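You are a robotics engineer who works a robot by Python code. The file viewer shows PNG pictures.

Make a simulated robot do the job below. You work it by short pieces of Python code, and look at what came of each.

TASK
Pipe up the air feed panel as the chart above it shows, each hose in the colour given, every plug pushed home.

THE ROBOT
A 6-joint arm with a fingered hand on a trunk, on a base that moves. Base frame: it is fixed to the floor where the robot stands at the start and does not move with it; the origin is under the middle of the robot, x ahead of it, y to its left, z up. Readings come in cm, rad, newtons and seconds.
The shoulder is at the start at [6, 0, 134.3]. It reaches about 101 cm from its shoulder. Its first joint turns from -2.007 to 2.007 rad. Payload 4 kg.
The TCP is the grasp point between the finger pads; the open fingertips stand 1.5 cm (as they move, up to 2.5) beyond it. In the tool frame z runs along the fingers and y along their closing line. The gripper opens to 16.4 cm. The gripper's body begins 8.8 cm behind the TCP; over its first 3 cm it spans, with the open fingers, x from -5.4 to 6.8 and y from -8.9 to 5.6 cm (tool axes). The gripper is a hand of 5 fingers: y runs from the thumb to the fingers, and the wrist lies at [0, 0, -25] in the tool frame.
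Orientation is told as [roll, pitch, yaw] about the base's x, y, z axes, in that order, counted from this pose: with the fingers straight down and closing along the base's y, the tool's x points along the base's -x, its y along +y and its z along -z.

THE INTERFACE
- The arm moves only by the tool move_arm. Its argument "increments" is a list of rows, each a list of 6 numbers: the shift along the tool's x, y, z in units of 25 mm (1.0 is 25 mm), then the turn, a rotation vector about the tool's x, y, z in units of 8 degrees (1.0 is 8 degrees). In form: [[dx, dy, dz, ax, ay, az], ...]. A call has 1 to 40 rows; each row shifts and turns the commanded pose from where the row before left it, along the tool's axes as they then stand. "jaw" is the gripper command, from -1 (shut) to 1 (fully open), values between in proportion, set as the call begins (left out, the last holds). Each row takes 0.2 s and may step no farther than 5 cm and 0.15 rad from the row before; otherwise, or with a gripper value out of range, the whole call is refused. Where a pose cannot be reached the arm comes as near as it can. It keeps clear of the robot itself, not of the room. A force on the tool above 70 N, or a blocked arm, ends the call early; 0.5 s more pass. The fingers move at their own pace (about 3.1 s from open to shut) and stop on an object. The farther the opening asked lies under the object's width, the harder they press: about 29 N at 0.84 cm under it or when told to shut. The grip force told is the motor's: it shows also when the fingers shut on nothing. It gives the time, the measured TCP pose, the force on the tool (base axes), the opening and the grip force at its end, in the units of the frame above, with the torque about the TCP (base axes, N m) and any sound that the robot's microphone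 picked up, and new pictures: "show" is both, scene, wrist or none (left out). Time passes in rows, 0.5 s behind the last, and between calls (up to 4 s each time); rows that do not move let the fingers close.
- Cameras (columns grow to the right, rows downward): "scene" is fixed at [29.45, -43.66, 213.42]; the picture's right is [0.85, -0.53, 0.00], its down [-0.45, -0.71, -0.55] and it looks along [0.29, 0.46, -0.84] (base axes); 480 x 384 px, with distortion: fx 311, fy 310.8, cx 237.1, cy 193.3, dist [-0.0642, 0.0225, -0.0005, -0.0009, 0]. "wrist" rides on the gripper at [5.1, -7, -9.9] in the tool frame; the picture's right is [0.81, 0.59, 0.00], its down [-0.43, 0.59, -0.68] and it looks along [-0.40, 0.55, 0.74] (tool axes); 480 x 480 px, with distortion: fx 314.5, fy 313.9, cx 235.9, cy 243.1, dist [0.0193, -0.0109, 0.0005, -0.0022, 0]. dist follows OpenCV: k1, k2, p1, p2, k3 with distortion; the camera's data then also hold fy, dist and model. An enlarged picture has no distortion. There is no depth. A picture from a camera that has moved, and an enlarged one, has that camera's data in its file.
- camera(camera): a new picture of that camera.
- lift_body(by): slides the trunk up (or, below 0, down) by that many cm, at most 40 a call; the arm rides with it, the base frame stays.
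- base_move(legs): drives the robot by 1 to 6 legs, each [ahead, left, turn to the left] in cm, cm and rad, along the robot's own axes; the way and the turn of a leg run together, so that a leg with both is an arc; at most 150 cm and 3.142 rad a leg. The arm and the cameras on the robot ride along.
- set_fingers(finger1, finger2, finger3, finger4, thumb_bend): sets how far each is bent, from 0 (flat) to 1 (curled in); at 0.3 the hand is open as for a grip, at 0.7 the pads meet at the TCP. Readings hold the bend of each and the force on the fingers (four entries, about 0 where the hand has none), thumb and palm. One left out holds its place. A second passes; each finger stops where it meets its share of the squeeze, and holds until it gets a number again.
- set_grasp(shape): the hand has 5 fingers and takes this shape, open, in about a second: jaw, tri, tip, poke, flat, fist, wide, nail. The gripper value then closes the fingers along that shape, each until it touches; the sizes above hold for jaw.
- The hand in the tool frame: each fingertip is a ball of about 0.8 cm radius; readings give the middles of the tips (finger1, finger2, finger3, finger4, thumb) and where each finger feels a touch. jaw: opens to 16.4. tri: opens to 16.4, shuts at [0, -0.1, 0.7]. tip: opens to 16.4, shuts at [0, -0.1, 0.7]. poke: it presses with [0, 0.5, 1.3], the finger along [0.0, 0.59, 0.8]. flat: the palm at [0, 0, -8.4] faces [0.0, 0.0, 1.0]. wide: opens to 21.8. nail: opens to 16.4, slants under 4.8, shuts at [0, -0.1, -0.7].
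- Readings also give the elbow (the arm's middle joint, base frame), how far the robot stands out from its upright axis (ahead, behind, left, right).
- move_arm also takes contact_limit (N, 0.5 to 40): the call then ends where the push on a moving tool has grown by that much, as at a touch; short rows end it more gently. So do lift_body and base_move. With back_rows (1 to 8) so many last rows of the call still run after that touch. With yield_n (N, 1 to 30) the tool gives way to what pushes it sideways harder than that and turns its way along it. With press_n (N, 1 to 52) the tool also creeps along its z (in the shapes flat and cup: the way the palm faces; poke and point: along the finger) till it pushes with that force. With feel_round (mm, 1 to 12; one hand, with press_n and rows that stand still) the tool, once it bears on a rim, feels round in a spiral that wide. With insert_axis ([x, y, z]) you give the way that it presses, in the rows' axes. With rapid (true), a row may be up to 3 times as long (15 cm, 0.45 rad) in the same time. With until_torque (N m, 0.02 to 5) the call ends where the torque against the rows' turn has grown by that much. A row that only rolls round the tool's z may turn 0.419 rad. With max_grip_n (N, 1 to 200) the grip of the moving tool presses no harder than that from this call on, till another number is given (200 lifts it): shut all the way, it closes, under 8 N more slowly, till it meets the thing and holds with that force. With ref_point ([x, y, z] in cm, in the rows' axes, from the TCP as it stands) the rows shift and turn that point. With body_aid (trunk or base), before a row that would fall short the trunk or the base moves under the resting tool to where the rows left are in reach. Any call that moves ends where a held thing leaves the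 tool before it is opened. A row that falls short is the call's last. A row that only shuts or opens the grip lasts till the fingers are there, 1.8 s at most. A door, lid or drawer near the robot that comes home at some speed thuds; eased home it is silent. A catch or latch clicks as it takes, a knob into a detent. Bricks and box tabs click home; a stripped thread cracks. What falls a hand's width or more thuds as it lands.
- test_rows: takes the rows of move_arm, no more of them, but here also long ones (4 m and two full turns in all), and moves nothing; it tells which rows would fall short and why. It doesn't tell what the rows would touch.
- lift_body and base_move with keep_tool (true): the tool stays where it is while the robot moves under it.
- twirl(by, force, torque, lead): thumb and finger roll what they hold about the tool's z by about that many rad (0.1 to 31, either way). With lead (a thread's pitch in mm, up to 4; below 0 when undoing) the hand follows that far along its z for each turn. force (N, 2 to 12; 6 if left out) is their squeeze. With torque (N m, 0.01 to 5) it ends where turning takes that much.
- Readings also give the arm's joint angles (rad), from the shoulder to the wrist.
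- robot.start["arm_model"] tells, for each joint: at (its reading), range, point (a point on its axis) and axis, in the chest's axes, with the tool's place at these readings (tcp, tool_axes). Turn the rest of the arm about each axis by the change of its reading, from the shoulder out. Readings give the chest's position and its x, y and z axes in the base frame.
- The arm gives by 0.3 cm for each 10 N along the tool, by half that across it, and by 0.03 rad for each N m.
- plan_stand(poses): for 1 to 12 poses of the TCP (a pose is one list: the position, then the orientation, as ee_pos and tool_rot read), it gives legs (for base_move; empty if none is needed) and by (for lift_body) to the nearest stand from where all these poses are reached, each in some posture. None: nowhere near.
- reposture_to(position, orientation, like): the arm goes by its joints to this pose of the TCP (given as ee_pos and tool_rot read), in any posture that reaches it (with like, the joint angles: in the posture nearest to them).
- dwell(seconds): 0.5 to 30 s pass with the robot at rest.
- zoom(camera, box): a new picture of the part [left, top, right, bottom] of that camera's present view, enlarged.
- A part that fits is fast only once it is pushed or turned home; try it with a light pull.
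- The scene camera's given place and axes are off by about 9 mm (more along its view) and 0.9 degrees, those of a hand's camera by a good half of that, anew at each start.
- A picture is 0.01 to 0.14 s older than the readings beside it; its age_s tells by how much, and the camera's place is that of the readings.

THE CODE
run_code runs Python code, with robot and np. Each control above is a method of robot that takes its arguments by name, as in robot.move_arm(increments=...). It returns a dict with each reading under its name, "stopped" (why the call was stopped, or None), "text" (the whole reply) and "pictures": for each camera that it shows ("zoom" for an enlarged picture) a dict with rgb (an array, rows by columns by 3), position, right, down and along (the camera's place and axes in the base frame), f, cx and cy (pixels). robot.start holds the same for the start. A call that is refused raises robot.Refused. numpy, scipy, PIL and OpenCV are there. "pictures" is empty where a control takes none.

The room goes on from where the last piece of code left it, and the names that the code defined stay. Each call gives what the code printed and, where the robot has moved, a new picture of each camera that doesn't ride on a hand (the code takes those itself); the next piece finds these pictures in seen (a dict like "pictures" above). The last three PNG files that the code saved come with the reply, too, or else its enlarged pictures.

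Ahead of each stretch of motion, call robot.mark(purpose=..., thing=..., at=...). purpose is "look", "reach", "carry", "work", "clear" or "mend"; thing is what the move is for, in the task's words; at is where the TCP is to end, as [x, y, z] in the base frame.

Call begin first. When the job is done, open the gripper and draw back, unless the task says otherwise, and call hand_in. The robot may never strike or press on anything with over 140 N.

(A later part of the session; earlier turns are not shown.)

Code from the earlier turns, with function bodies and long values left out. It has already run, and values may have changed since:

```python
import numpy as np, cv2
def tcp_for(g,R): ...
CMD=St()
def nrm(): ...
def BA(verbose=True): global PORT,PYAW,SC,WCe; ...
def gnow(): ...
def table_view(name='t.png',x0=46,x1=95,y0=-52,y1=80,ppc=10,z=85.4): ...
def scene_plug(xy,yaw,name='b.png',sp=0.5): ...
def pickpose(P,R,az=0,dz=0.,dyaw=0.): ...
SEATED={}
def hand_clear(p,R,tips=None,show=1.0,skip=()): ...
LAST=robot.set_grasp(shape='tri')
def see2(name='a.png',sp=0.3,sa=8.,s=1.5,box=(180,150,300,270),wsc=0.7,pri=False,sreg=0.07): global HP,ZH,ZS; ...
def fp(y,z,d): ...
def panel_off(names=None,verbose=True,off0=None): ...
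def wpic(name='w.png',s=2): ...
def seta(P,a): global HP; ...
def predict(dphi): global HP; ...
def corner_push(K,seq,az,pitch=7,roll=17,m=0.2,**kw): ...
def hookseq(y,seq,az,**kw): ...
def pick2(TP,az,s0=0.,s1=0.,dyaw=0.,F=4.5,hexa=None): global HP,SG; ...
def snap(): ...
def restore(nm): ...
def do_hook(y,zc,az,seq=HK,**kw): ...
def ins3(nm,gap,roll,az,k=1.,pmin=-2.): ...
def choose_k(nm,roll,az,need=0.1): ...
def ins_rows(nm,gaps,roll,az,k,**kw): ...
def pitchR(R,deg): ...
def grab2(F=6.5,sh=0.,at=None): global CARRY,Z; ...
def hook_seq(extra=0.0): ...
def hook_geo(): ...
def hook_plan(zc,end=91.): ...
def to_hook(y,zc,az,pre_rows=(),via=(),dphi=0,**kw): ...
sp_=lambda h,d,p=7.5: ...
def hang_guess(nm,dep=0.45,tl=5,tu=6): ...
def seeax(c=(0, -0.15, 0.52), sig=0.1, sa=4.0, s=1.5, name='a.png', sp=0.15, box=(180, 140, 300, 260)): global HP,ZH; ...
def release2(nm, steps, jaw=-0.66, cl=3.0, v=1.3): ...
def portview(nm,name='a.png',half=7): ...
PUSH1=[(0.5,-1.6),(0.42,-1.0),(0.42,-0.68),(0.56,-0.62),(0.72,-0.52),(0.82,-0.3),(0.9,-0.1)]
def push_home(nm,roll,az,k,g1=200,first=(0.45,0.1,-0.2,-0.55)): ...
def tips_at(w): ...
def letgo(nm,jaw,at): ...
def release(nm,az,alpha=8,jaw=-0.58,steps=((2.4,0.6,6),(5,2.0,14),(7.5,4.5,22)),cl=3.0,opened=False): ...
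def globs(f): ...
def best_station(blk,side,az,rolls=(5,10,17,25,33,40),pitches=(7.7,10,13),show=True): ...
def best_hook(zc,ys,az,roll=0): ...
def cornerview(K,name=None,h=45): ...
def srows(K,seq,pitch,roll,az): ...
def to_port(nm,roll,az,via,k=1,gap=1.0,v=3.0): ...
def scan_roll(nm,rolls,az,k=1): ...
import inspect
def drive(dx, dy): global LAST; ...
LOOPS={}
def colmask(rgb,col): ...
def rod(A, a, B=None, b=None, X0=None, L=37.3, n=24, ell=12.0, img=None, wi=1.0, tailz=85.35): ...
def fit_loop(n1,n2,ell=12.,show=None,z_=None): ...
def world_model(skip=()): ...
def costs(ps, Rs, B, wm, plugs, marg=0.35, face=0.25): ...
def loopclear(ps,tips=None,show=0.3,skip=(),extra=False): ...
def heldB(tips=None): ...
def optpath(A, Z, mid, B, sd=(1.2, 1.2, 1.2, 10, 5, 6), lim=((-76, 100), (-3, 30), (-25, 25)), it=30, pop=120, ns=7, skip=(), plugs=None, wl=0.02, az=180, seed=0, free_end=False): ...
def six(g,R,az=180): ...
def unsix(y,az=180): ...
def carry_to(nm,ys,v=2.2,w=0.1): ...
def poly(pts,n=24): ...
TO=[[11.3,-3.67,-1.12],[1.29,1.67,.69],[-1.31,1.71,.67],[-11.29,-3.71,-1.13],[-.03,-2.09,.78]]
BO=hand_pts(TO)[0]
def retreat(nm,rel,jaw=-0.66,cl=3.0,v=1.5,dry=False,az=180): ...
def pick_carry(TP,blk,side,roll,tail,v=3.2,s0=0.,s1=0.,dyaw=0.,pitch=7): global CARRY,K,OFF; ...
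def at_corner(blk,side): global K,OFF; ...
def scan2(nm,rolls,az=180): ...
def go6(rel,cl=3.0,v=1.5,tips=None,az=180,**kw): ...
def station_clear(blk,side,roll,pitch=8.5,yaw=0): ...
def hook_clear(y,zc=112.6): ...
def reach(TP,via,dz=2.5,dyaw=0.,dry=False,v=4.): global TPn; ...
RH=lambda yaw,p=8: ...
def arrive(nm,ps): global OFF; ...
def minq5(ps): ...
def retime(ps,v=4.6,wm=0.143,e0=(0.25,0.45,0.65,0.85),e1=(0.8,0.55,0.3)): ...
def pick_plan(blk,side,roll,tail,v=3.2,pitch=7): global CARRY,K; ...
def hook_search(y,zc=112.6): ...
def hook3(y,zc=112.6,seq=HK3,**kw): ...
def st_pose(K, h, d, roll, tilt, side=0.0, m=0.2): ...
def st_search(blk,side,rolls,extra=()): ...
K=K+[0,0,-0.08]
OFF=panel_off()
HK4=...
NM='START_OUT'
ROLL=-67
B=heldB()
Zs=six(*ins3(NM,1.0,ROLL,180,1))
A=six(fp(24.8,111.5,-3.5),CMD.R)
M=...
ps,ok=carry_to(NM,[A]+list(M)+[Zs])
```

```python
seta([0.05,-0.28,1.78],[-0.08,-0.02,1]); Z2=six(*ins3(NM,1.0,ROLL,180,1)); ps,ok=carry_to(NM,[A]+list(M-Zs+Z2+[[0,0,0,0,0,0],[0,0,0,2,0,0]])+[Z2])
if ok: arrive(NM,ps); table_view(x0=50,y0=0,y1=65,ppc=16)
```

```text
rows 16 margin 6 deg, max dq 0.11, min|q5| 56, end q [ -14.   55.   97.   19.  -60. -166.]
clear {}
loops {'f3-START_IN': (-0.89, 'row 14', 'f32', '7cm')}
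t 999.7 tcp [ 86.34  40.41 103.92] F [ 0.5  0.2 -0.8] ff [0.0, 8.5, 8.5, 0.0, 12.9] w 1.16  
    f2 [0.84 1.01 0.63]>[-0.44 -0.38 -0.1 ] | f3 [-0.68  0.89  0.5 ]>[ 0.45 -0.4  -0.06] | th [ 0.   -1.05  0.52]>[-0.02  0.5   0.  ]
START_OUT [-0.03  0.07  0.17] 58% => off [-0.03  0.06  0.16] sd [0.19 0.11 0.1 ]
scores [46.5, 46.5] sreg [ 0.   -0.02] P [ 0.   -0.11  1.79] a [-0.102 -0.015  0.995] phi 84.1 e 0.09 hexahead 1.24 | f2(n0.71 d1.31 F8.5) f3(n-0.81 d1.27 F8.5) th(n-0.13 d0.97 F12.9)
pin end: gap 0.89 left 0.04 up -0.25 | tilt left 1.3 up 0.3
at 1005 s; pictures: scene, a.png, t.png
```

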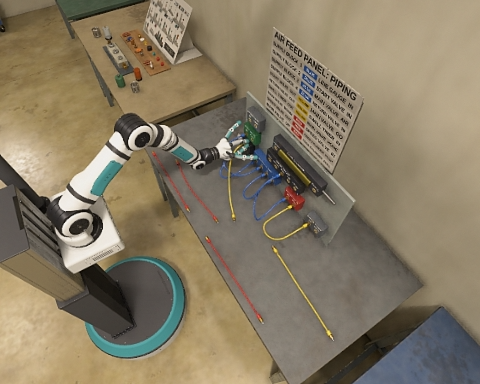

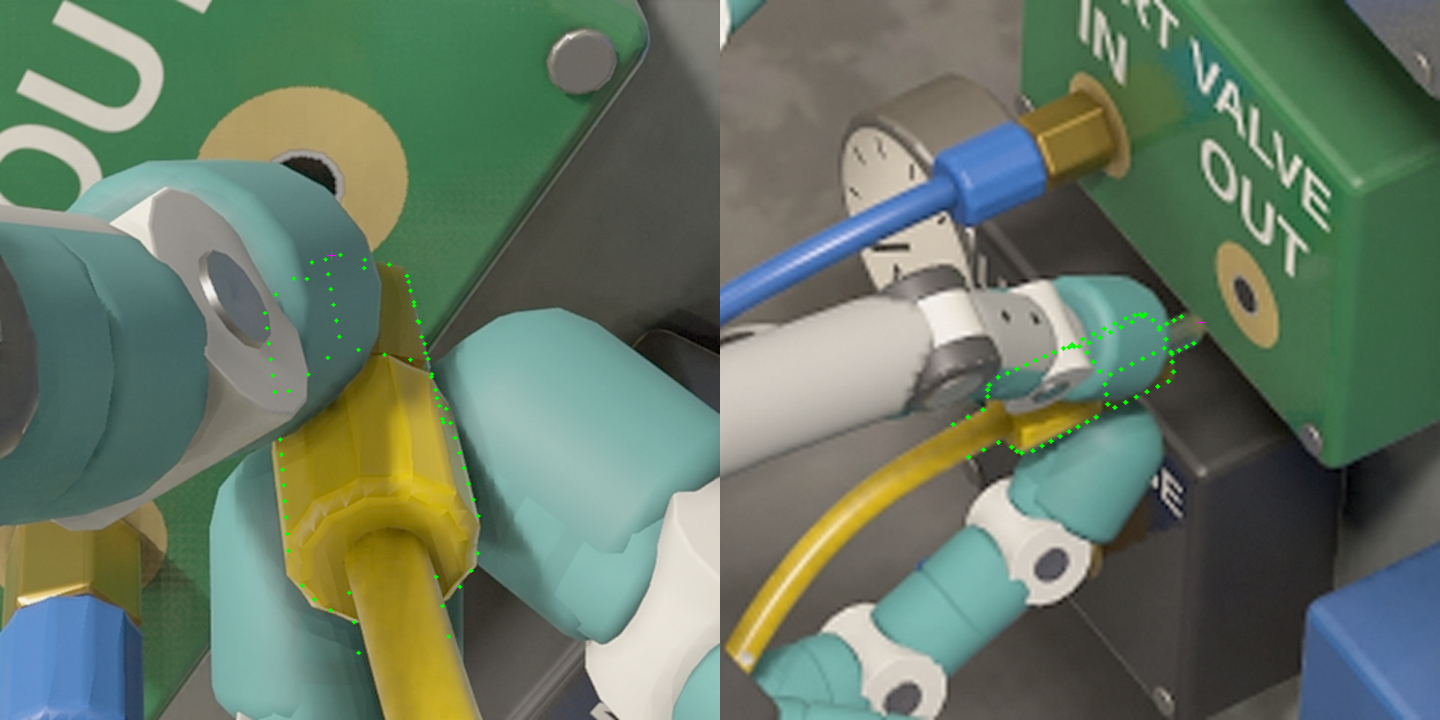

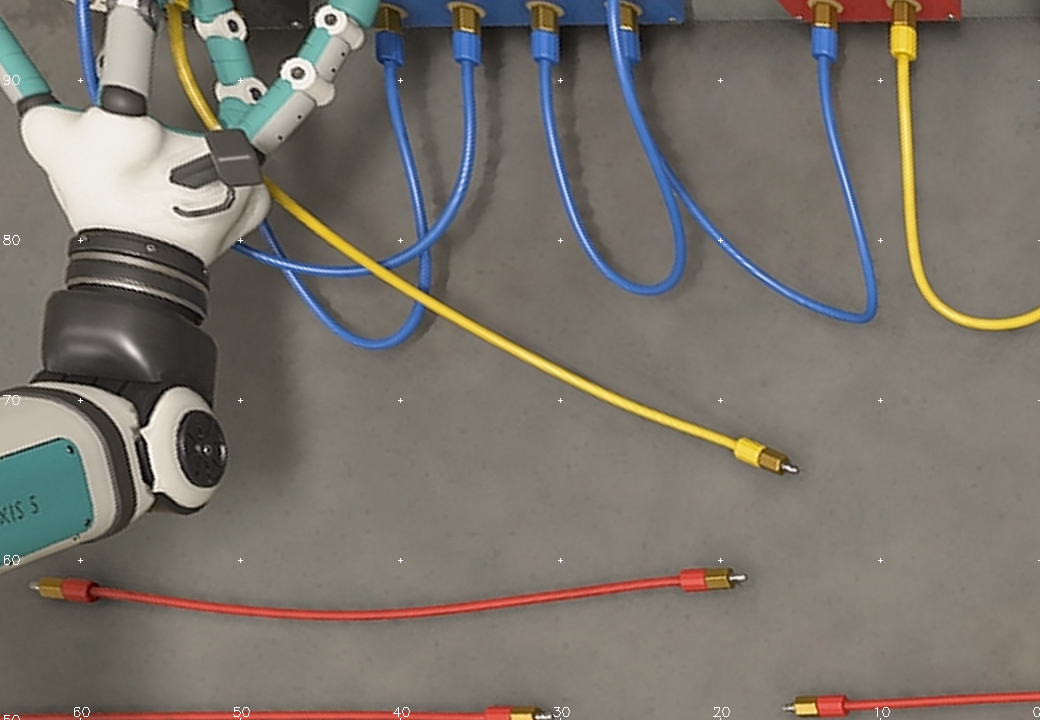

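```python
seta([0.02,-0.16,1.77],[-0.1,-0.015,1]); g,R=ins3(NM,-1.3,ROLL,180,1); hc=hand_clear(tcp_for(g,R)-OFF,R,None,0.6); print(hc)
if min(hc.values())>0.05:
    ok=push_home(NM,ROLL,180,1,g1=22); print(ok); portview(NM,half=10)
```

```text
{'f3-START': 0.09, 'th-START': 0.1, 'f2-START': 0.11, 'f4-START': 0.37, 'f3-plug START_IN': 0.48}
t 1005.8 tcp [ 87.91  40.45 104.14] F [-6.2  0.2 -0.9] ff [0.0, 12.6, 12.3, 0.1, 18.5] w 1.1  
t 1006.8 tcp [ 88.96  40.47 104.14] F [-15.4  -1.5   1. ] ff [0.0, 17.6, 18.7, 0.1, 31.0] w 1.2  ['heard: snap']
t 1007.6 tcp [ 88.02  40.46 104.14] F [ 4.3  1.1 -1.3] ff [0.0, 16.6, 17.0, 0.1, 24.8] w 1.19  
gap at the pull -0.66
True
at 1008 s; pictures: scene, a.png
```

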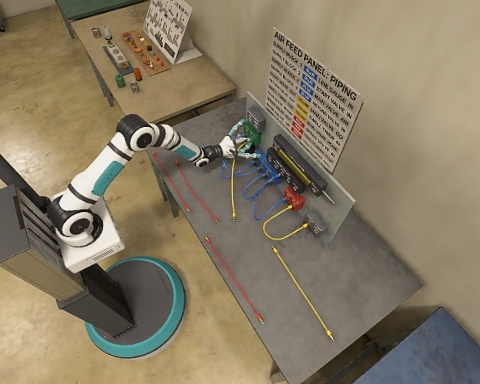

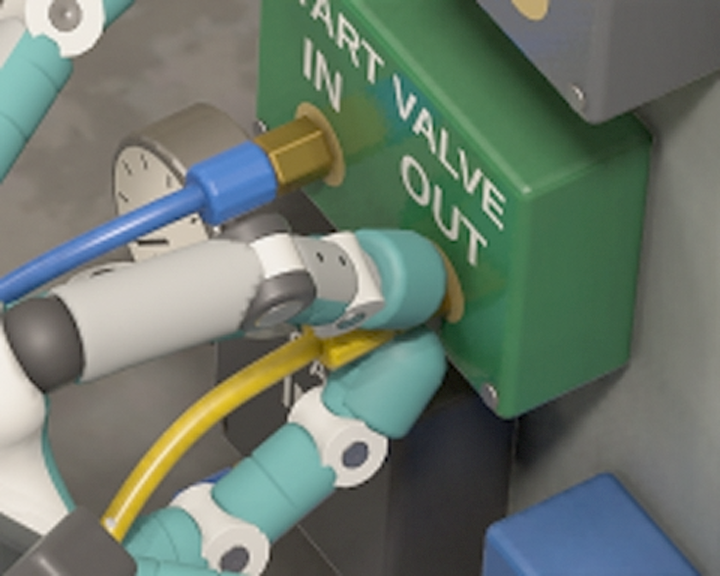

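```python
SEATED[NM]='yellow'
LOOPS[(NM,None)]=poly([PORT[NM]-3*nrm(),[85,39.8,103.6],[82.5,38.6,102],[79.5,36.8,99],[76,34.5,94],[72,30,88.5],[69,24,86],[67,19,85.6]])
A=six(gnow()+0.15*nrm(),CMD.R); Zs=A+[-10,-2,7,40,22,-4]
M=optpath(A,Zs,[A+[-3,-0.3,0,5,0,0],A+[-5.5,-0.8,0.5,18,3,0],A+[-7.5,-1,2.5,30,10,0]],BO,sd=(.5,.4,.4,4,3,3),wl=0.03,lim=((-70,100),(-1,30),(-25,25))); print((M-A).round(1))
retreat(NM,list(M-A)+[Zs-A],dry=True)
```

```text
cost 2.44
[[ -2.8   1.3  -0.   -2.6   3.2  -8.5]
 [ -8.2  -0.3  -3.2  -3.3   4.9  -7.9]
 [-10.5  -2.2   2.4   8.7  13.5  -4. ]]
rows 19 margin -7 deg, max dq 0.14, min|q5| 32, end q [ -15.   28.  113.   43.  -32. -145.]
clear {'f3-plug START_IN': (0.27, 1), 'th-plug START_OUT': (0.37, 0)}
loops {'f3-START_IN': (-0.5, 'row 7', 'f31', '10cm'), 'pa-START_IN': (-0.26, 'row 0', 'palm', '9cm'), 'f2-START_IN': (0.09, 'row 6', 'f22', '16cm')}
not run
at 1008 s; pictures: none, as the robot has not moved
```

```python
retreat(NM,[(-3,0,0,5,1,-2),(-6,0,0.5,15,5,-4),(-8.5,-0.3,2,28,12,-5),(-11,-2,6,42,24,-6)])
table_view(x0=46,y0=-5,y1=70,ppc=14); TP=scene_plug((66,16.2),-112); portview('START_OUT',half=12)
```

```text
rows 13 margin 5 deg, max dq 0.08, min|q5| 32, end q [ -16.   28.  114.   49.  -32. -147.]
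clear {'th-plug START_OUT': (0.45, 0)}
loops {'f3-START_IN': (-1.0, 'row 3', 'f31', '5cm'), 'pa-START_IN': (-0.07, 'row 0', 'palm', '9cm')}
t 1008.7 tcp [ 88.17  40.46 104.14] F [ 1.  -0.5 -0.6] ff [0.1, 0.0, 0.0, 0.0, 0.0] w 3.05  
t 1015.4 tcp [ 77.25  38.62 110.49] F [ 0.4 -0.5  0.4] ff [0.0, 0.0, 0.0, 0.0, 0.0] w 2.78  
scene plug [66.22 16.33 85.7 ] yaw -117.3 score 51.7
at 1015 s; pictures: scene, t.png, b.png, a.png
```

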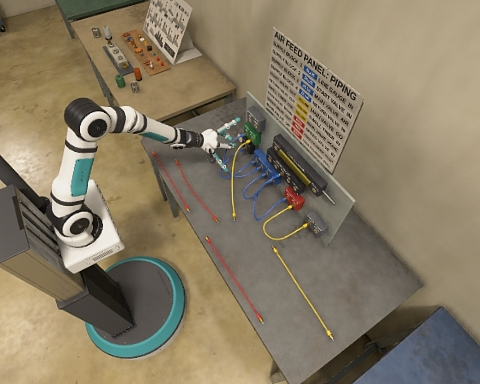

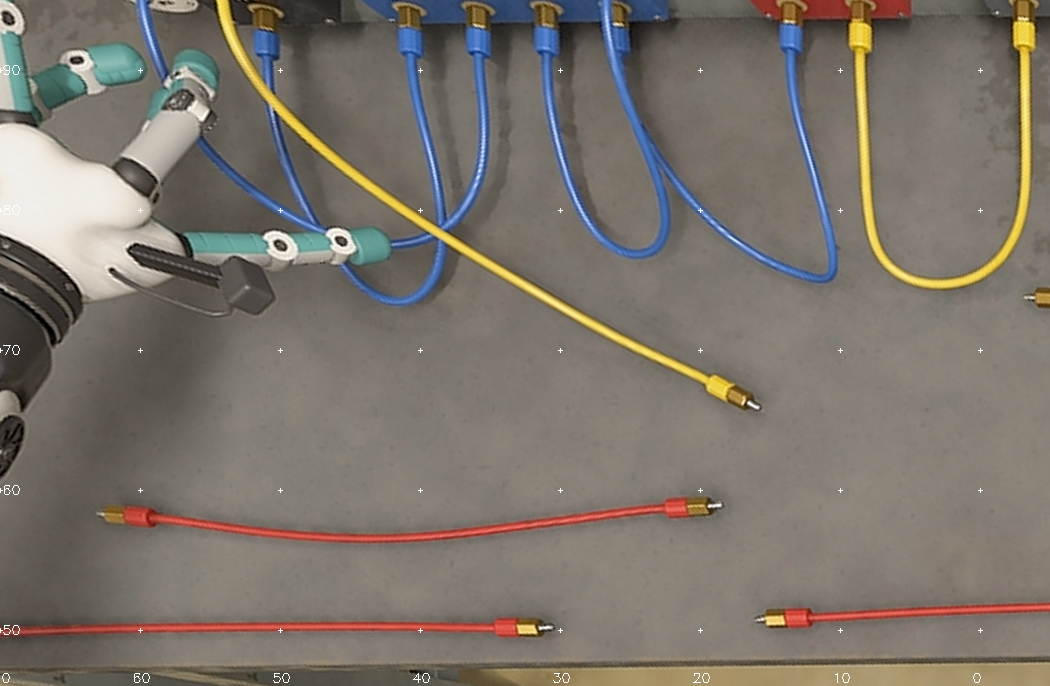

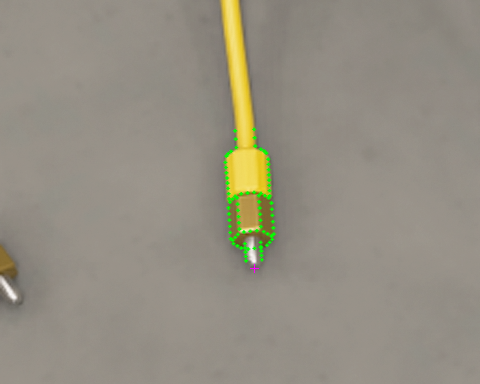

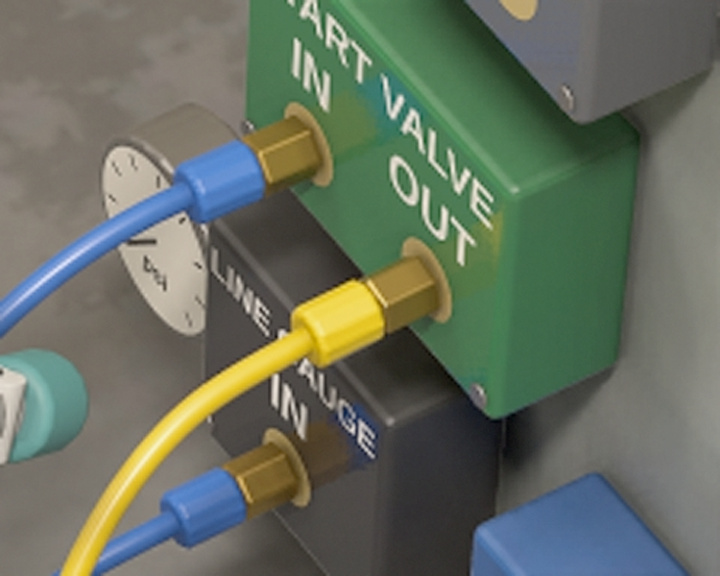

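```python
TP=reach(TP,[((70,30,108),0.3),((67,20,99),0.8)],dry=True)
g,R=pickpose(*TP,180,0); p=tcp_for(g,R)
for t in ([-11.3,-3.6,-0.9],[-8.93,-2.86,0.53],[11.3,-3.6,-0.9],[8.96,-2.94,0.55]): print((p+R@np.array(t)).round(2))
LOOPS.pop(('START_OUT',None)); TP=reach(TP,[((70,30,108),0.3),((67,20,99),0.8)]); wpic()
```

```text
rows 25 margin 22 end q [11. 50. 89. -0. 42. 16.] table 6.5 2.4 face 7.8 16.9
rows 23 margin 23 deg, max dq 0.19, min|q5| 2, end q [11. 50. 89. -0. 42. 16.]
clear {}
loops {'f2-AIR': (-0.22, 'row 20', 'f22', '18cm'), 'f2-S3': (-0.08, 'row 21', 'f22', '19cm')}
at the pick: margin 41 loops {'f1-START_OUT': (0.39, 'row 0', 'f10', '30cm')}
not run
[58.72  9.23 87.4 ]
[60.47 11.   85.97]
[69.09 29.31 87.4 ]
[68.6  26.93 85.95]
rows 25 margin 22 end q [11. 50. 89. -0. 42. 16.] table 6.5 2.4 face 7.8 16.9
rows 23 margin 23 deg, max dq 0.19, min|q5| 2, end q [11. 50. 89. -0. 42. 16.]
clear {}
loops {'f2-AIR': (-0.22, 'row 20', 'f22', '18cm'), 'f2-S3': (-0.08, 'row 21', 'f22', '19cm')}
at the pick: margin 41 loops {}
not run
at 1015 s; pictures: w.png
```

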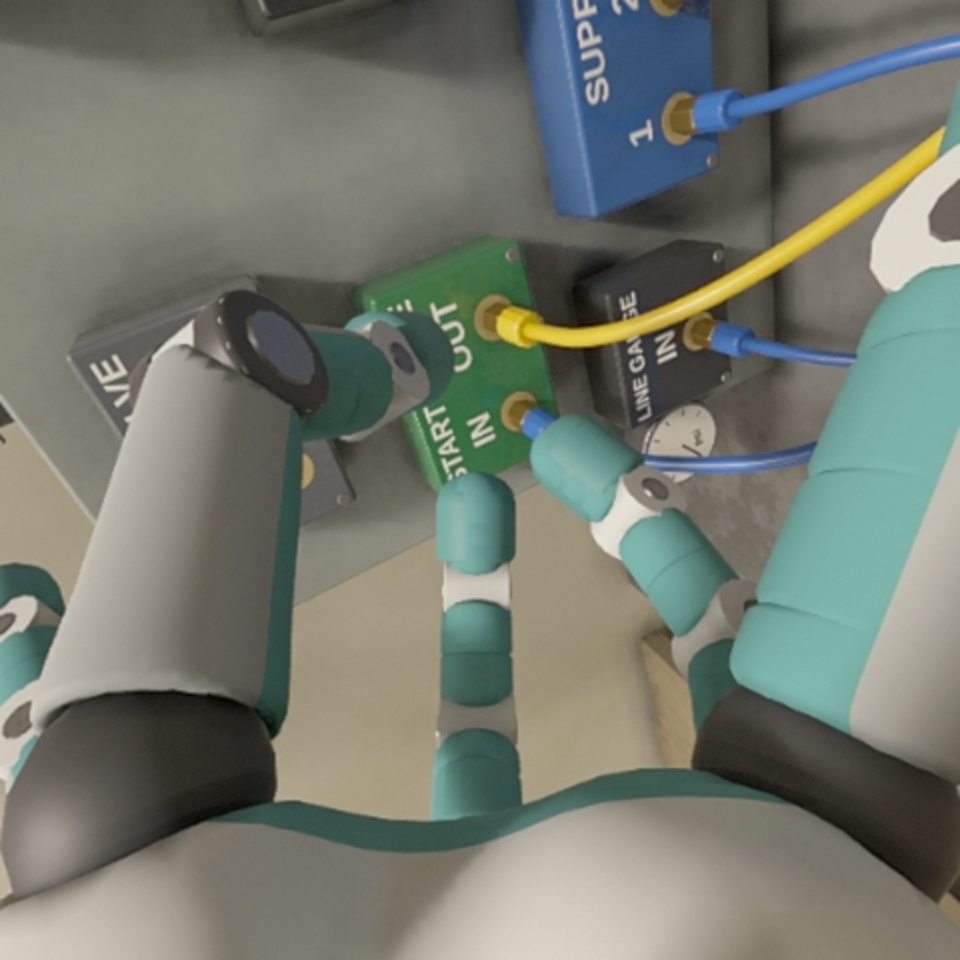

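```python
exec(inspect.getsource(reach).replace("default=1)<0:","default=1)<-0.5:"))
TP=reach(TP,[((69,30,108),0.3),((65.5,19.5,99),0.8)]); wpic()
```

```text
rows 25 margin 21 end q [11. 50. 89. -0. 42. 16.] table 6.5 2.4 face 7.8 16.9
rows 23 margin 21 deg, max dq 0.15, min|q5| 2, end q [11. 50. 89. -0. 42. 16.]
clear {}
loops {'f2-AIR': (-0.24, 'row 20', 'f22', '18cm'), 'f2-S3': (-0.08, 'row 21', 'f22', '19cm')}
at the pick: margin 41 loops {}
t 1021.0 tcp [67.11 17.62 89.  ] F [-0.7 -0.4  0.7] ff [0.0, 0.1, 0.0, 0.1, 0.0] w 2.78  
wrist plug [65.99 16.6  85.73] d [-0.23  0.26  0.03] yaw -118.0 score 32.1 meas-cmd [-0.07 -0.09 -0.08]
at 1021 s; pictures: scene, a.png, w.png
```

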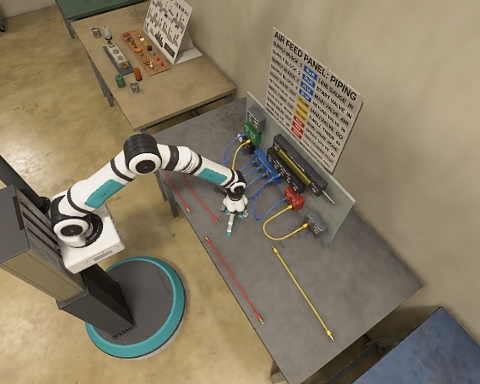

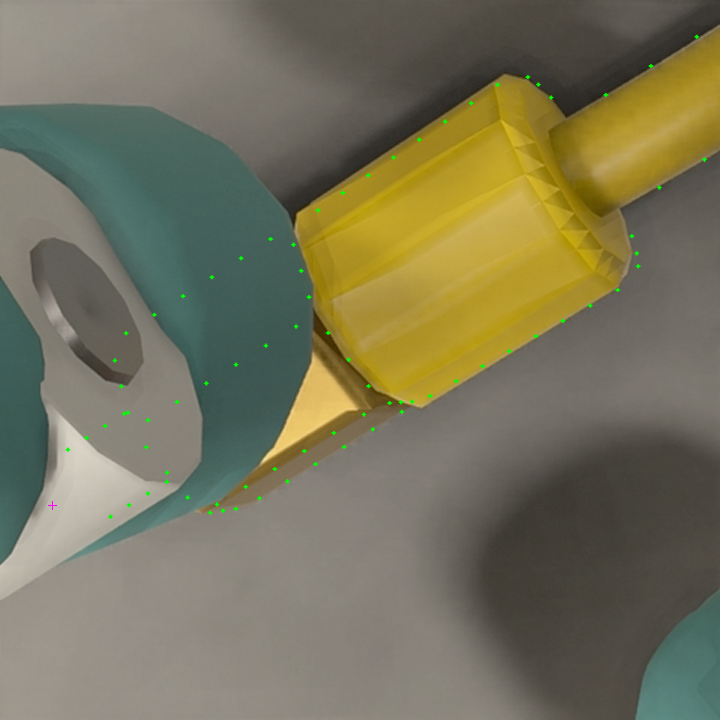

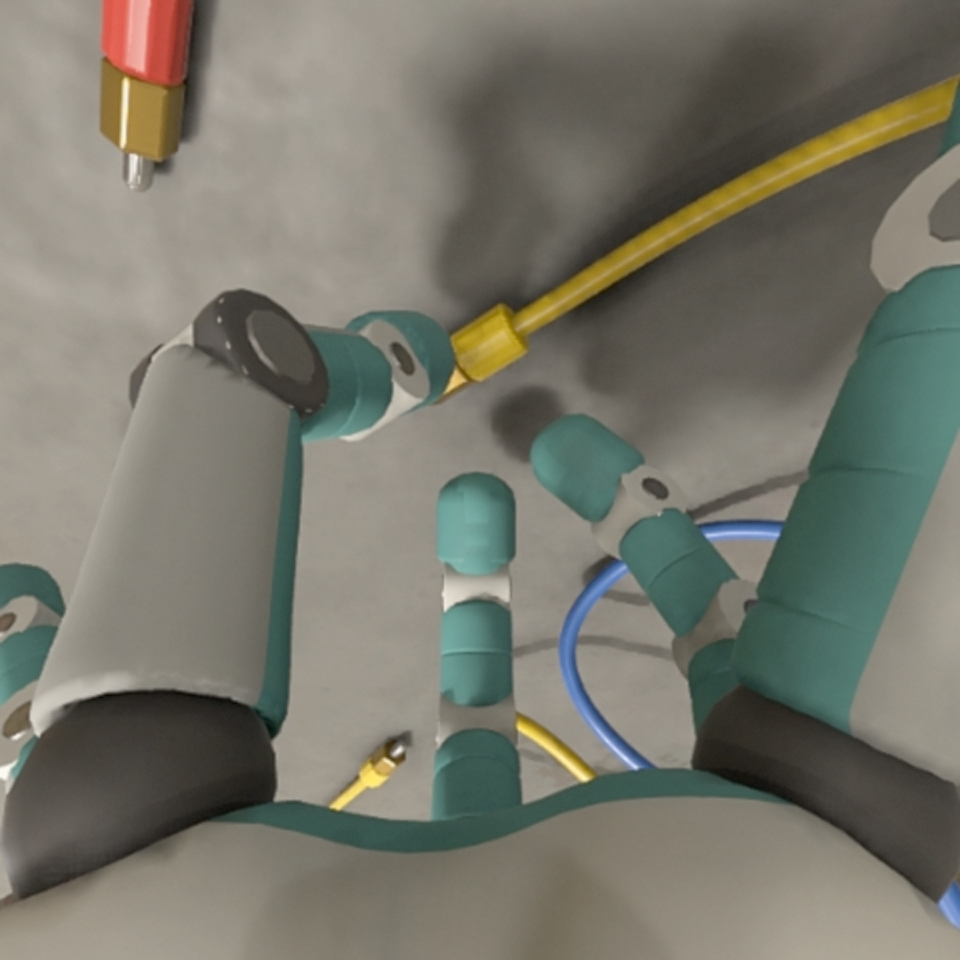

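```python
TP=(TP[0]-0.05*TP[1][:,0],TP[1]); pick2(TP,180); OFF=np.array([0.0,0.05,0.1])
ok=pick_plan('MAIN','L',12,[((69,21.5,102),0.72),((75,24,108),0.88),((82.5,27,110),0.97)]); print(ok)
```

```text
touch at 85.88 [0.0, 0.1, 1.0, 0.0, 0.0, 0.0] [1.4, 0.7, 1.0]     f2 [1.28 1.79 0.62]>None | f3 [-1.33  1.7   0.67]>[-0.06 -0.21  0.86] | th [-0.07 -2.17  0.62]>None
rows 25 margin 16 end q [   1.   44.  102.   -2.  -49. -101.] table 1.0 14.3 face 4.0 1.0
rows 24 margin 16 deg, max dq 0.13, min|q5| 3, end q [   1.   44.  102.   -2.  -49. -101.]
clear {}
loops {}
True
at 1022 s; pictures: scene
```

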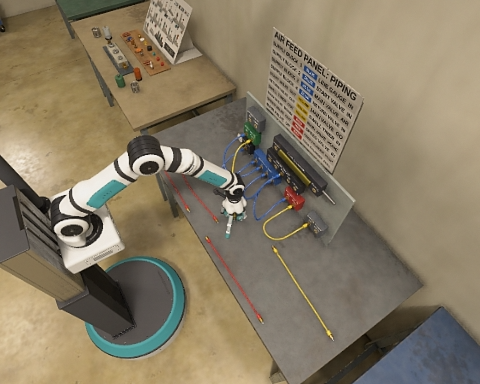

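```python
exec(inspect.getsource(grab2).replace("dz=-0.06 if LAST['wrist_force'][2]<2.5 else -0.0","dz=-0.11 if LAST['wrist_force'][2]<1.5 else -0.05 if LAST['wrist_force'][2]<2.8 else 0."))
ok=grab2(); print(ok,'short' in LAST['text'])
if ok and 'short' not in LAST['text']: at_corner('MAIN','L')
table_view(x0=50,y0=0,y1=65,ppc=16)
```

```text
t 1023.1 tcp [66.91 17.92 86.39] F [ 0.8 -0.7  4. ] ff [0.0, 1.8, 2.4, 0.0, 6.2] w 1.68  
    f2 [0.75 1.19 0.52]>[ 0.   -0.72  0.17] | f3 [-0.81  1.14  0.51]>[ 0.03 -0.62  0.09] | th [-0.02 -1.43  0.46]>[0.   0.39 0.3 ]
t 1028.5 tcp [ 87.2   28.48 110.29] F [0.5 0.2 0.1] ff [0.2, 2.6, 2.7, 0.1, 5.3] w 1.54  
    f2 [0.86 1.08 0.5 ]>[-0.14 -0.74  0.08] | f3 [-0.87  1.06  0.65]>[ 0.1  -0.72  0.04] | th [-0.11 -1.45  0.6 ]>[0.13 0.56 0.03]
True False
PUSH [-0.   -0.03  0.09] 92% | GO [-0.03 -0.05  0.1 ] 100% => off [-0.   -0.03  0.09] sd [0.06 0.03 0.03]
scores [68.7, 68.7] sreg [ 0.01 -0.03] P [-1.72 -0.34  0.84] a [-0.998 -0.047 -0.04 ] phi -2.3 e 0.32 hexahead 1.66 | f2(n-0.45 d1.37 F2.6) f3(n-0.23 d1.38 F2.7) th(n-0.31 d1.22 F5.3)
at 1029 s; pictures: scene, a.png, b.png, t.png
```

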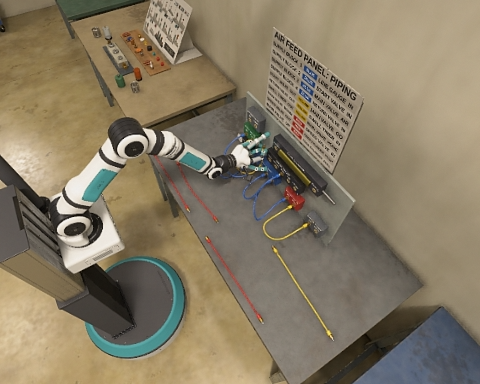

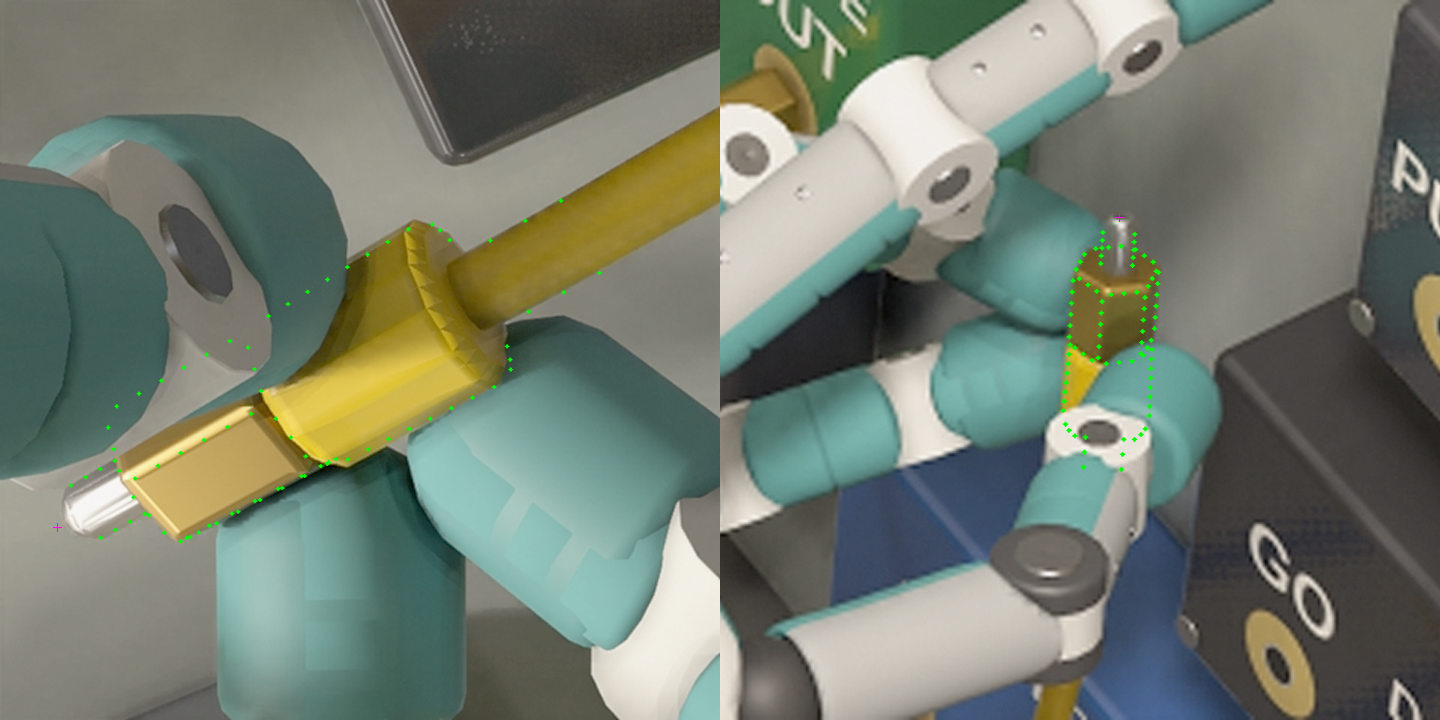

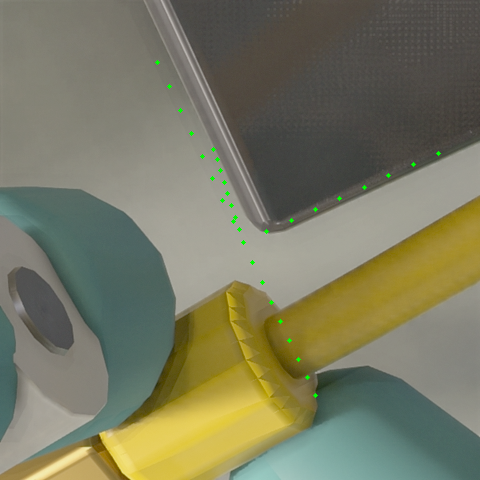

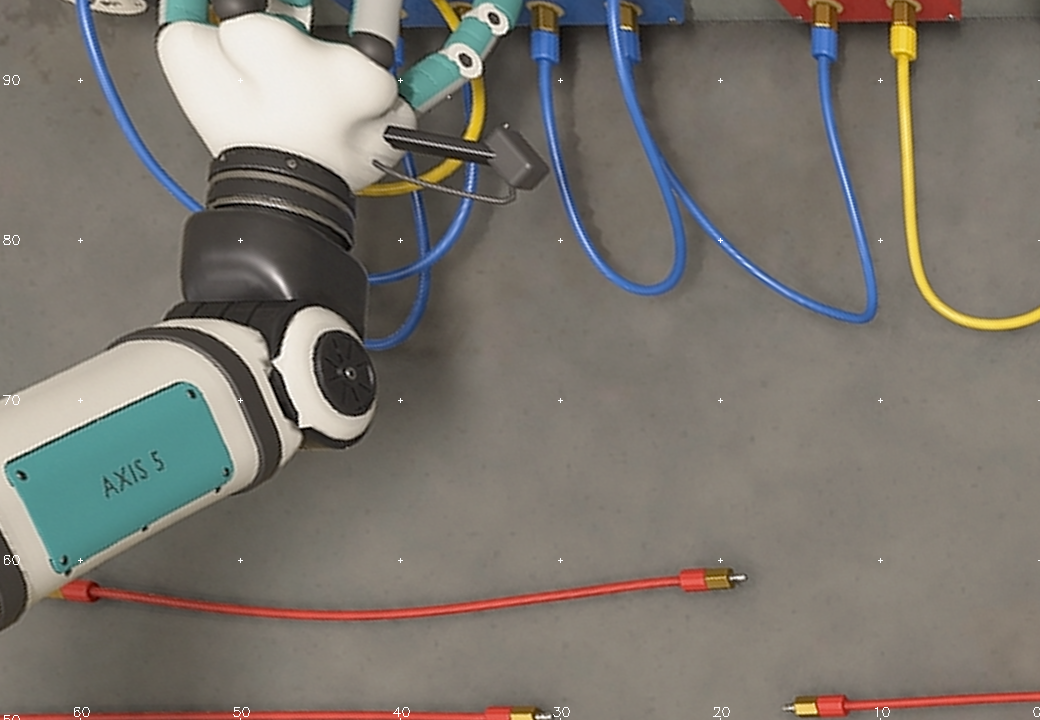

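```python
K=K+[0,0,-0.09]
robot.mark(purpose='work',thing='yellow hose plug: tip it in the fingers at the block corner',at=list(map(float,K-0.6*nrm())))
corner_push(K,PUSH1+[(.93,.08),(.95,.22),(.95,.33)],180,9,12); predict(38); im=see2(sp=.25,sa=9)
```

```text
t 1030.9 tcp [ 90.15  28.47 109.98] F [ 0.  -0.6 -0.3] ff [0.0, 2.0, 2.5, 0.0, 4.1] w 1.41  
    f2 [0.94 0.97 0.5 ]>[-0.28 -0.65 -0.27] | f3 [-0.81  0.96  0.58]>[ 0.16 -0.43  0.1 ] | th [ 0.01 -1.09  0.51]>[-0.08  0.34 -0.11]
scores [55.4, 54.9] sreg [-0.03  0.  ] P [-1.4  -0.11  1.39] a [-0.794 -0.005  0.608] phi 37.5 e -0.19 hexahead 1.67 | f2(n0.71 d1.28 F2.0) f3(n-0.29 d1.10 F2.5) th(n0.16 d1.00 F4.1)
at 1031 s; pictures: scene, a.png
```

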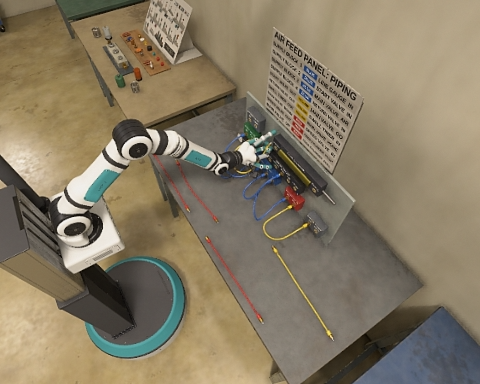

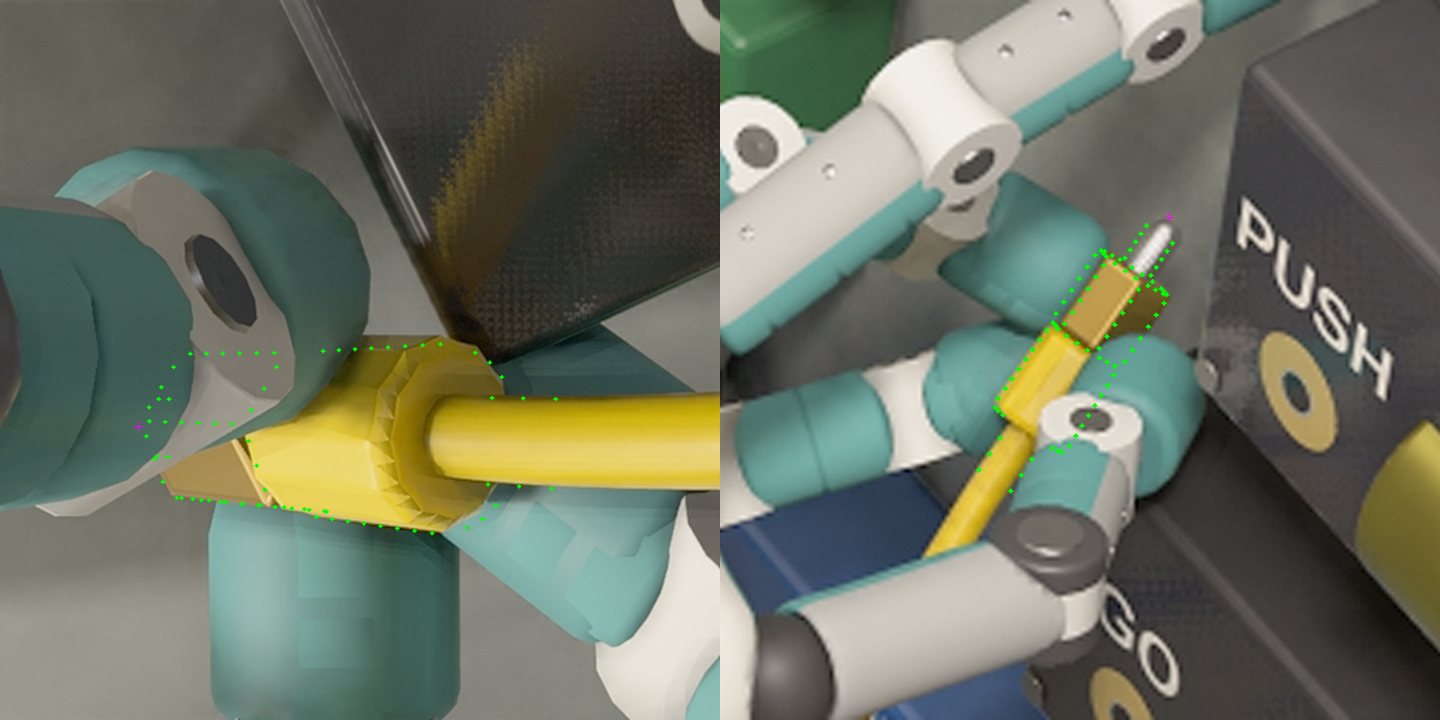

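```python
robot.mark(purpose='work',thing='yellow hose plug: straighten in the fingers under the block edge',at=list(map(float,fp(24.2,112.2,-2.4))))
to_hook(24.2,112.6,180,pre_rows=srows(K,[(.95,.43),(.95,.43)],9.6,12,180),via=[(27.6,None,-2.0)],dphi=2,jaw=-0.95,max_grip_n=7); OFF=panel_off(); im=see2(sp=.15,sa=5); _=hook_plan(112.6)
```

```text
clear {'f4-CYL': (0.08, 8), 'f2-MAIN': (0.41, 8)}
t 1033.1 tcp [ 88.64  24.35 110.11] F [-0.3 -0.5 -0.4] ff [0.1, 2.3, 3.6, 0.1, 4.3] w 1.13  
    f2 [0.79 1.   0.64]>[-0.31 -0.47 -0.3 ] | f3 [-0.7   0.95  0.61]>[ 0.14 -0.3   0.17] | th [-0.01 -1.03  0.65]>[-0.1   0.33 -0.18]
SPEED_OUT [-0.17 -0.23  0.04] 100% | GO [0.   0.02 0.06] 100% | DOWN [0.   0.01 0.04] 100% => off [-0.06 -0.02  0.07] sd [0.06 0.04 0.02]
scores [55.4, 55.4] sreg [-0.03 -0.01] P [-1.44 -0.27  1.42] a [-0.777 -0.04   0.629] phi 39.0 e -0.31 hexahead 1.63 | f2(n0.80 d1.43 F2.3) f3(n-0.17 d1.19 F3.6) th(n0.30 d0.87 F4.3)
hexahead 1.69 phi 39 pin centre in by 0.27 [[110.03, -1.0], [110.33, -1.0], [110.58, -1.27], [110.86, -1.49], [111.18, -1.68], [111.52, -1.81], [111.88, -1.88], [112.24, -1.89]]
at 1033 s; pictures: scene, a.png
```

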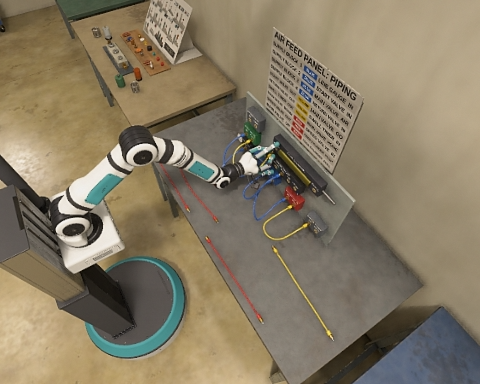

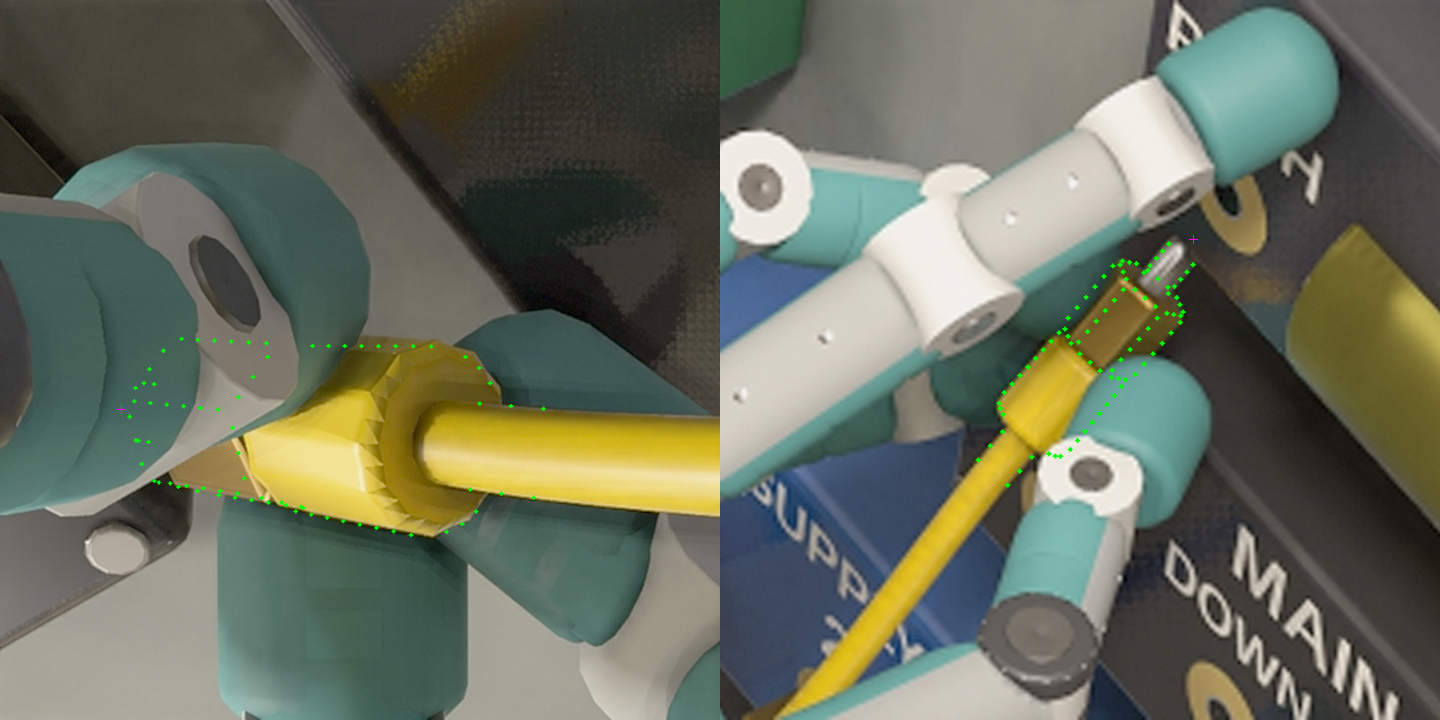

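```python
HK5=[(-2.48,-0.82,1.2,-3,4),(-2.38,-0.63,1,-5,7),(-2.08,-0.6,1,-5,6),(-1.85,-0.88,1,-4.5,5),(-1.6,-1.18,1,-3.5,4),(-1.32,-1.43,.9,-2.5,3),(-1.02,-1.61,.8,-1.5,2),(-.7,-1.71,.6,-.5,1),(-.39,-1.74,.5,0,0)]
im=hook3(24.2,seq=HK5)
```

```text
clear {'f2-MAIN': (-0.06, 1), 'f4-CYL': (0.01, 2), 'f1-MAIN': (0.38, 2), 'f3-CYL': (0.39, 2)}
Traceback (most recent call last):
  File "code437", line 2, in <module>
    im=hook3(24.2,seq=HK5)
  File "code404", line 4, in hook3
    if pathclear(ps,0.4,(None,))<0.0: raise RuntimeError('not clear')
                                      ^^^^^^^^^^^^^^^^^^^^^^^^^^^^^^^
RuntimeError: not clear
at 1033 s; pictures: none, as the robot has not moved
```

```python
HK5[1]=(-2.34,-0.7,0.6,-5,8); HK5[2]=(-2.08,-0.66,0.6,-5,7)
im=hook3(24.2,seq=HK5)
```

```text
clear {'f2-MAIN': (0.03, 0), 'f4-CYL': (0.05, 0), 'f1-MAIN': (0.39, 2)}
t 1035.3 tcp [ 87.93  24.35 112.28] F [ 0.2 -0.4 -0.8] ff [0.0, 3.1, 2.6, 0.1, 3.0] w 1.02  
    f2 [0.82 0.94 0.53]>[-0.55 -0.45 -0.05] | f3 [-0.63  0.88  0.46]>[ 0.41 -0.16  0.04] | th [-0.05 -0.95  0.59]>[ 0.08  0.18 -0.06]
scores [23.6, 23.6, 22.1] P [-0.03 -0.09  1.6 ] a [-0.002  0.145  0.989] phi 89.9 e -0.05 hexahead 1.04 | f2(n0.85 d1.45 F3.1) f3(n-0.60 d1.27 F2.6) th(n-0.02 d0.71 F3.0)
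at 1035 s; pictures: scene, a.png
```

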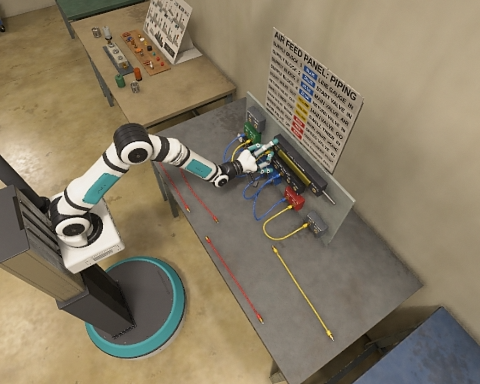

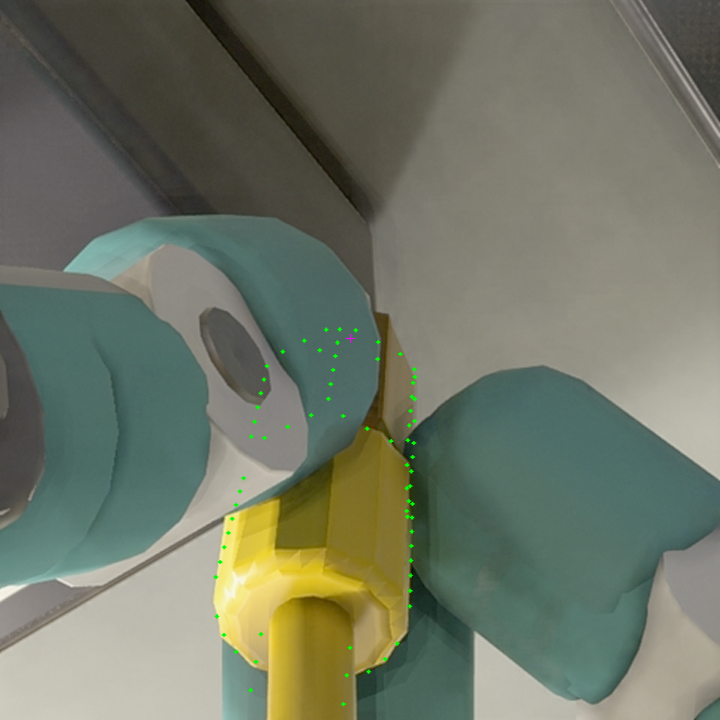

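```python
hookseq(24.2,[(112.2,-1.74,.5)]*2,180,max_grip_n=16)
NM='GO'; seta([-0.02,-0.24,1.8],[-0.04,0.02,1]); scan2(NM,(28,33,38,45,55,65))
for r_ in (33,38,45,55,65):
    g,R=ins3(NM,-0.8,r_,180,1); print(r_,'open',hand_clear(tcp_for(g,R)-OFF,R,TO,0.5))
```

```text
t 1040.2 tcp [ 87.93  24.35 112.27] F [-0.4  0.3 -1.3] ff [0.1, 7.5, 8.2, 0.0, 12.8] w 0.91  
    f2 [0.7  0.66 0.51]>[-0.39 -0.36  0.02] | f3 [-0.58  0.83  0.52]>[ 0.15 -0.46 -0.05] | th [ 0.   -1.1   0.58]>[0.01 0.17 0.03]
28 [  4.  55.  95.  -5. -58. -60.] m23 {'f1-plug S3': 0.4} loops {}
33 [  4.  55.  95.  -5. -58. -54.] m23 {'f4-MAIN': 0.56} loops {}
38 [  4.  55.  95.  -6. -58. -49.] m23 {'f4-MAIN': 0.2} loops {}
45 [  4.  55.  95.  -6. -58. -42.] m23 {'f4-MAIN': 0.14} loops {}
55 [  4.  55.  95.  -7. -58. -32.] m23 {'f4-MAIN': 0.14} loops {}
65 [  4.  56.  95.  -8. -59. -21.] m22 {'f4-plug AIR': -0.17, 'f4-MAIN': 0.14} loops {}
33 open {'f3-MAIN': 0.41, 'th-MAIN': 0.43, 'f2-MAIN': 0.5}
38 open {'f1-plug S2': -0.13, 'f3-MAIN': 0.41, 'th-MAIN': 0.43, 'f2-MAIN': 0.5}
45 open {'f1-plug S2': -0.69, 'f3-MAIN': 0.41, 'th-MAIN': 0.43, 'f2-MAIN': 0.5}
55 open {'f3-MAIN': 0.41, 'th-MAIN': 0.43, 'f2-MAIN': 0.5}
65 open {'f4-plug AIR': 0.29, 'f3-MAIN': 0.41, 'th-MAIN': 0.43, 'f2-MAIN': 0.5}
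at 1040 s; pictures: scene
```

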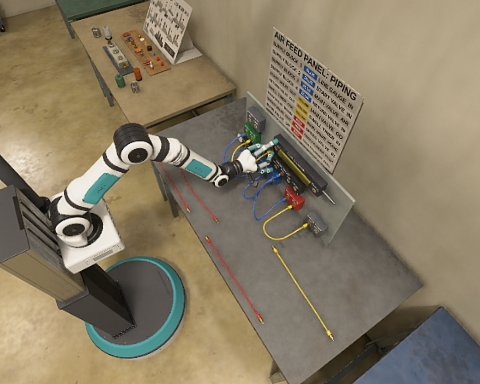

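```python
ROLL=32; Zs=six(*ins3(NM,1.0,ROLL,180,1))
ps,ok=carry_to(NM,[six(fp(24.3,111.4,-3.5),CMD.R),Zs+[-0.8,0,2.5,-6,0,0],Zs],v=2.2)
if ok: arrive(NM,ps)
```

```text
rows 9 margin 21 deg, max dq 0.09, min|q5| 56, end q [  4.  54.  99.  -5. -60. -56.]
clear {}
loops {}
t 1042.5 tcp [ 86.48  25.85 104.28] F [ 0.6 -0.9  0.1] ff [0.1, 6.9, 8.6, 0.0, 13.2] w 0.86  
    f2 [0.7  0.66 0.51]>[-0.38 -0.41 -0.05] | f3 [-0.63  0.68  0.44]>[ 0.18 -0.32  0.08] | th [-0.01 -1.27  0.54]>[0.05 0.33 0.1 ]
GO [ 0.   -0.06  0.05] 62% | DOWN [ 0.03 -0.06  0.07] 100% => off [ 0.   -0.05  0.06] sd [0.12 0.03 0.07]
scores [48.7, 48.6] sreg [-0.06 -0.06] P [-0.05 -0.21  1.97] a [0.042 0.094 0.995] phi 92.4 e -0.12 hexahead 1.46 | f2(n0.81 d1.29 F6.9) f3(n-0.52 d1.16 F8.6) th(n0.10 d0.92 F13.2)
pin end: gap 0.81 left 0.13 up 0.12 | tilt left 6.1 up -1.7
at 1043 s; pictures: scene, a.png
```

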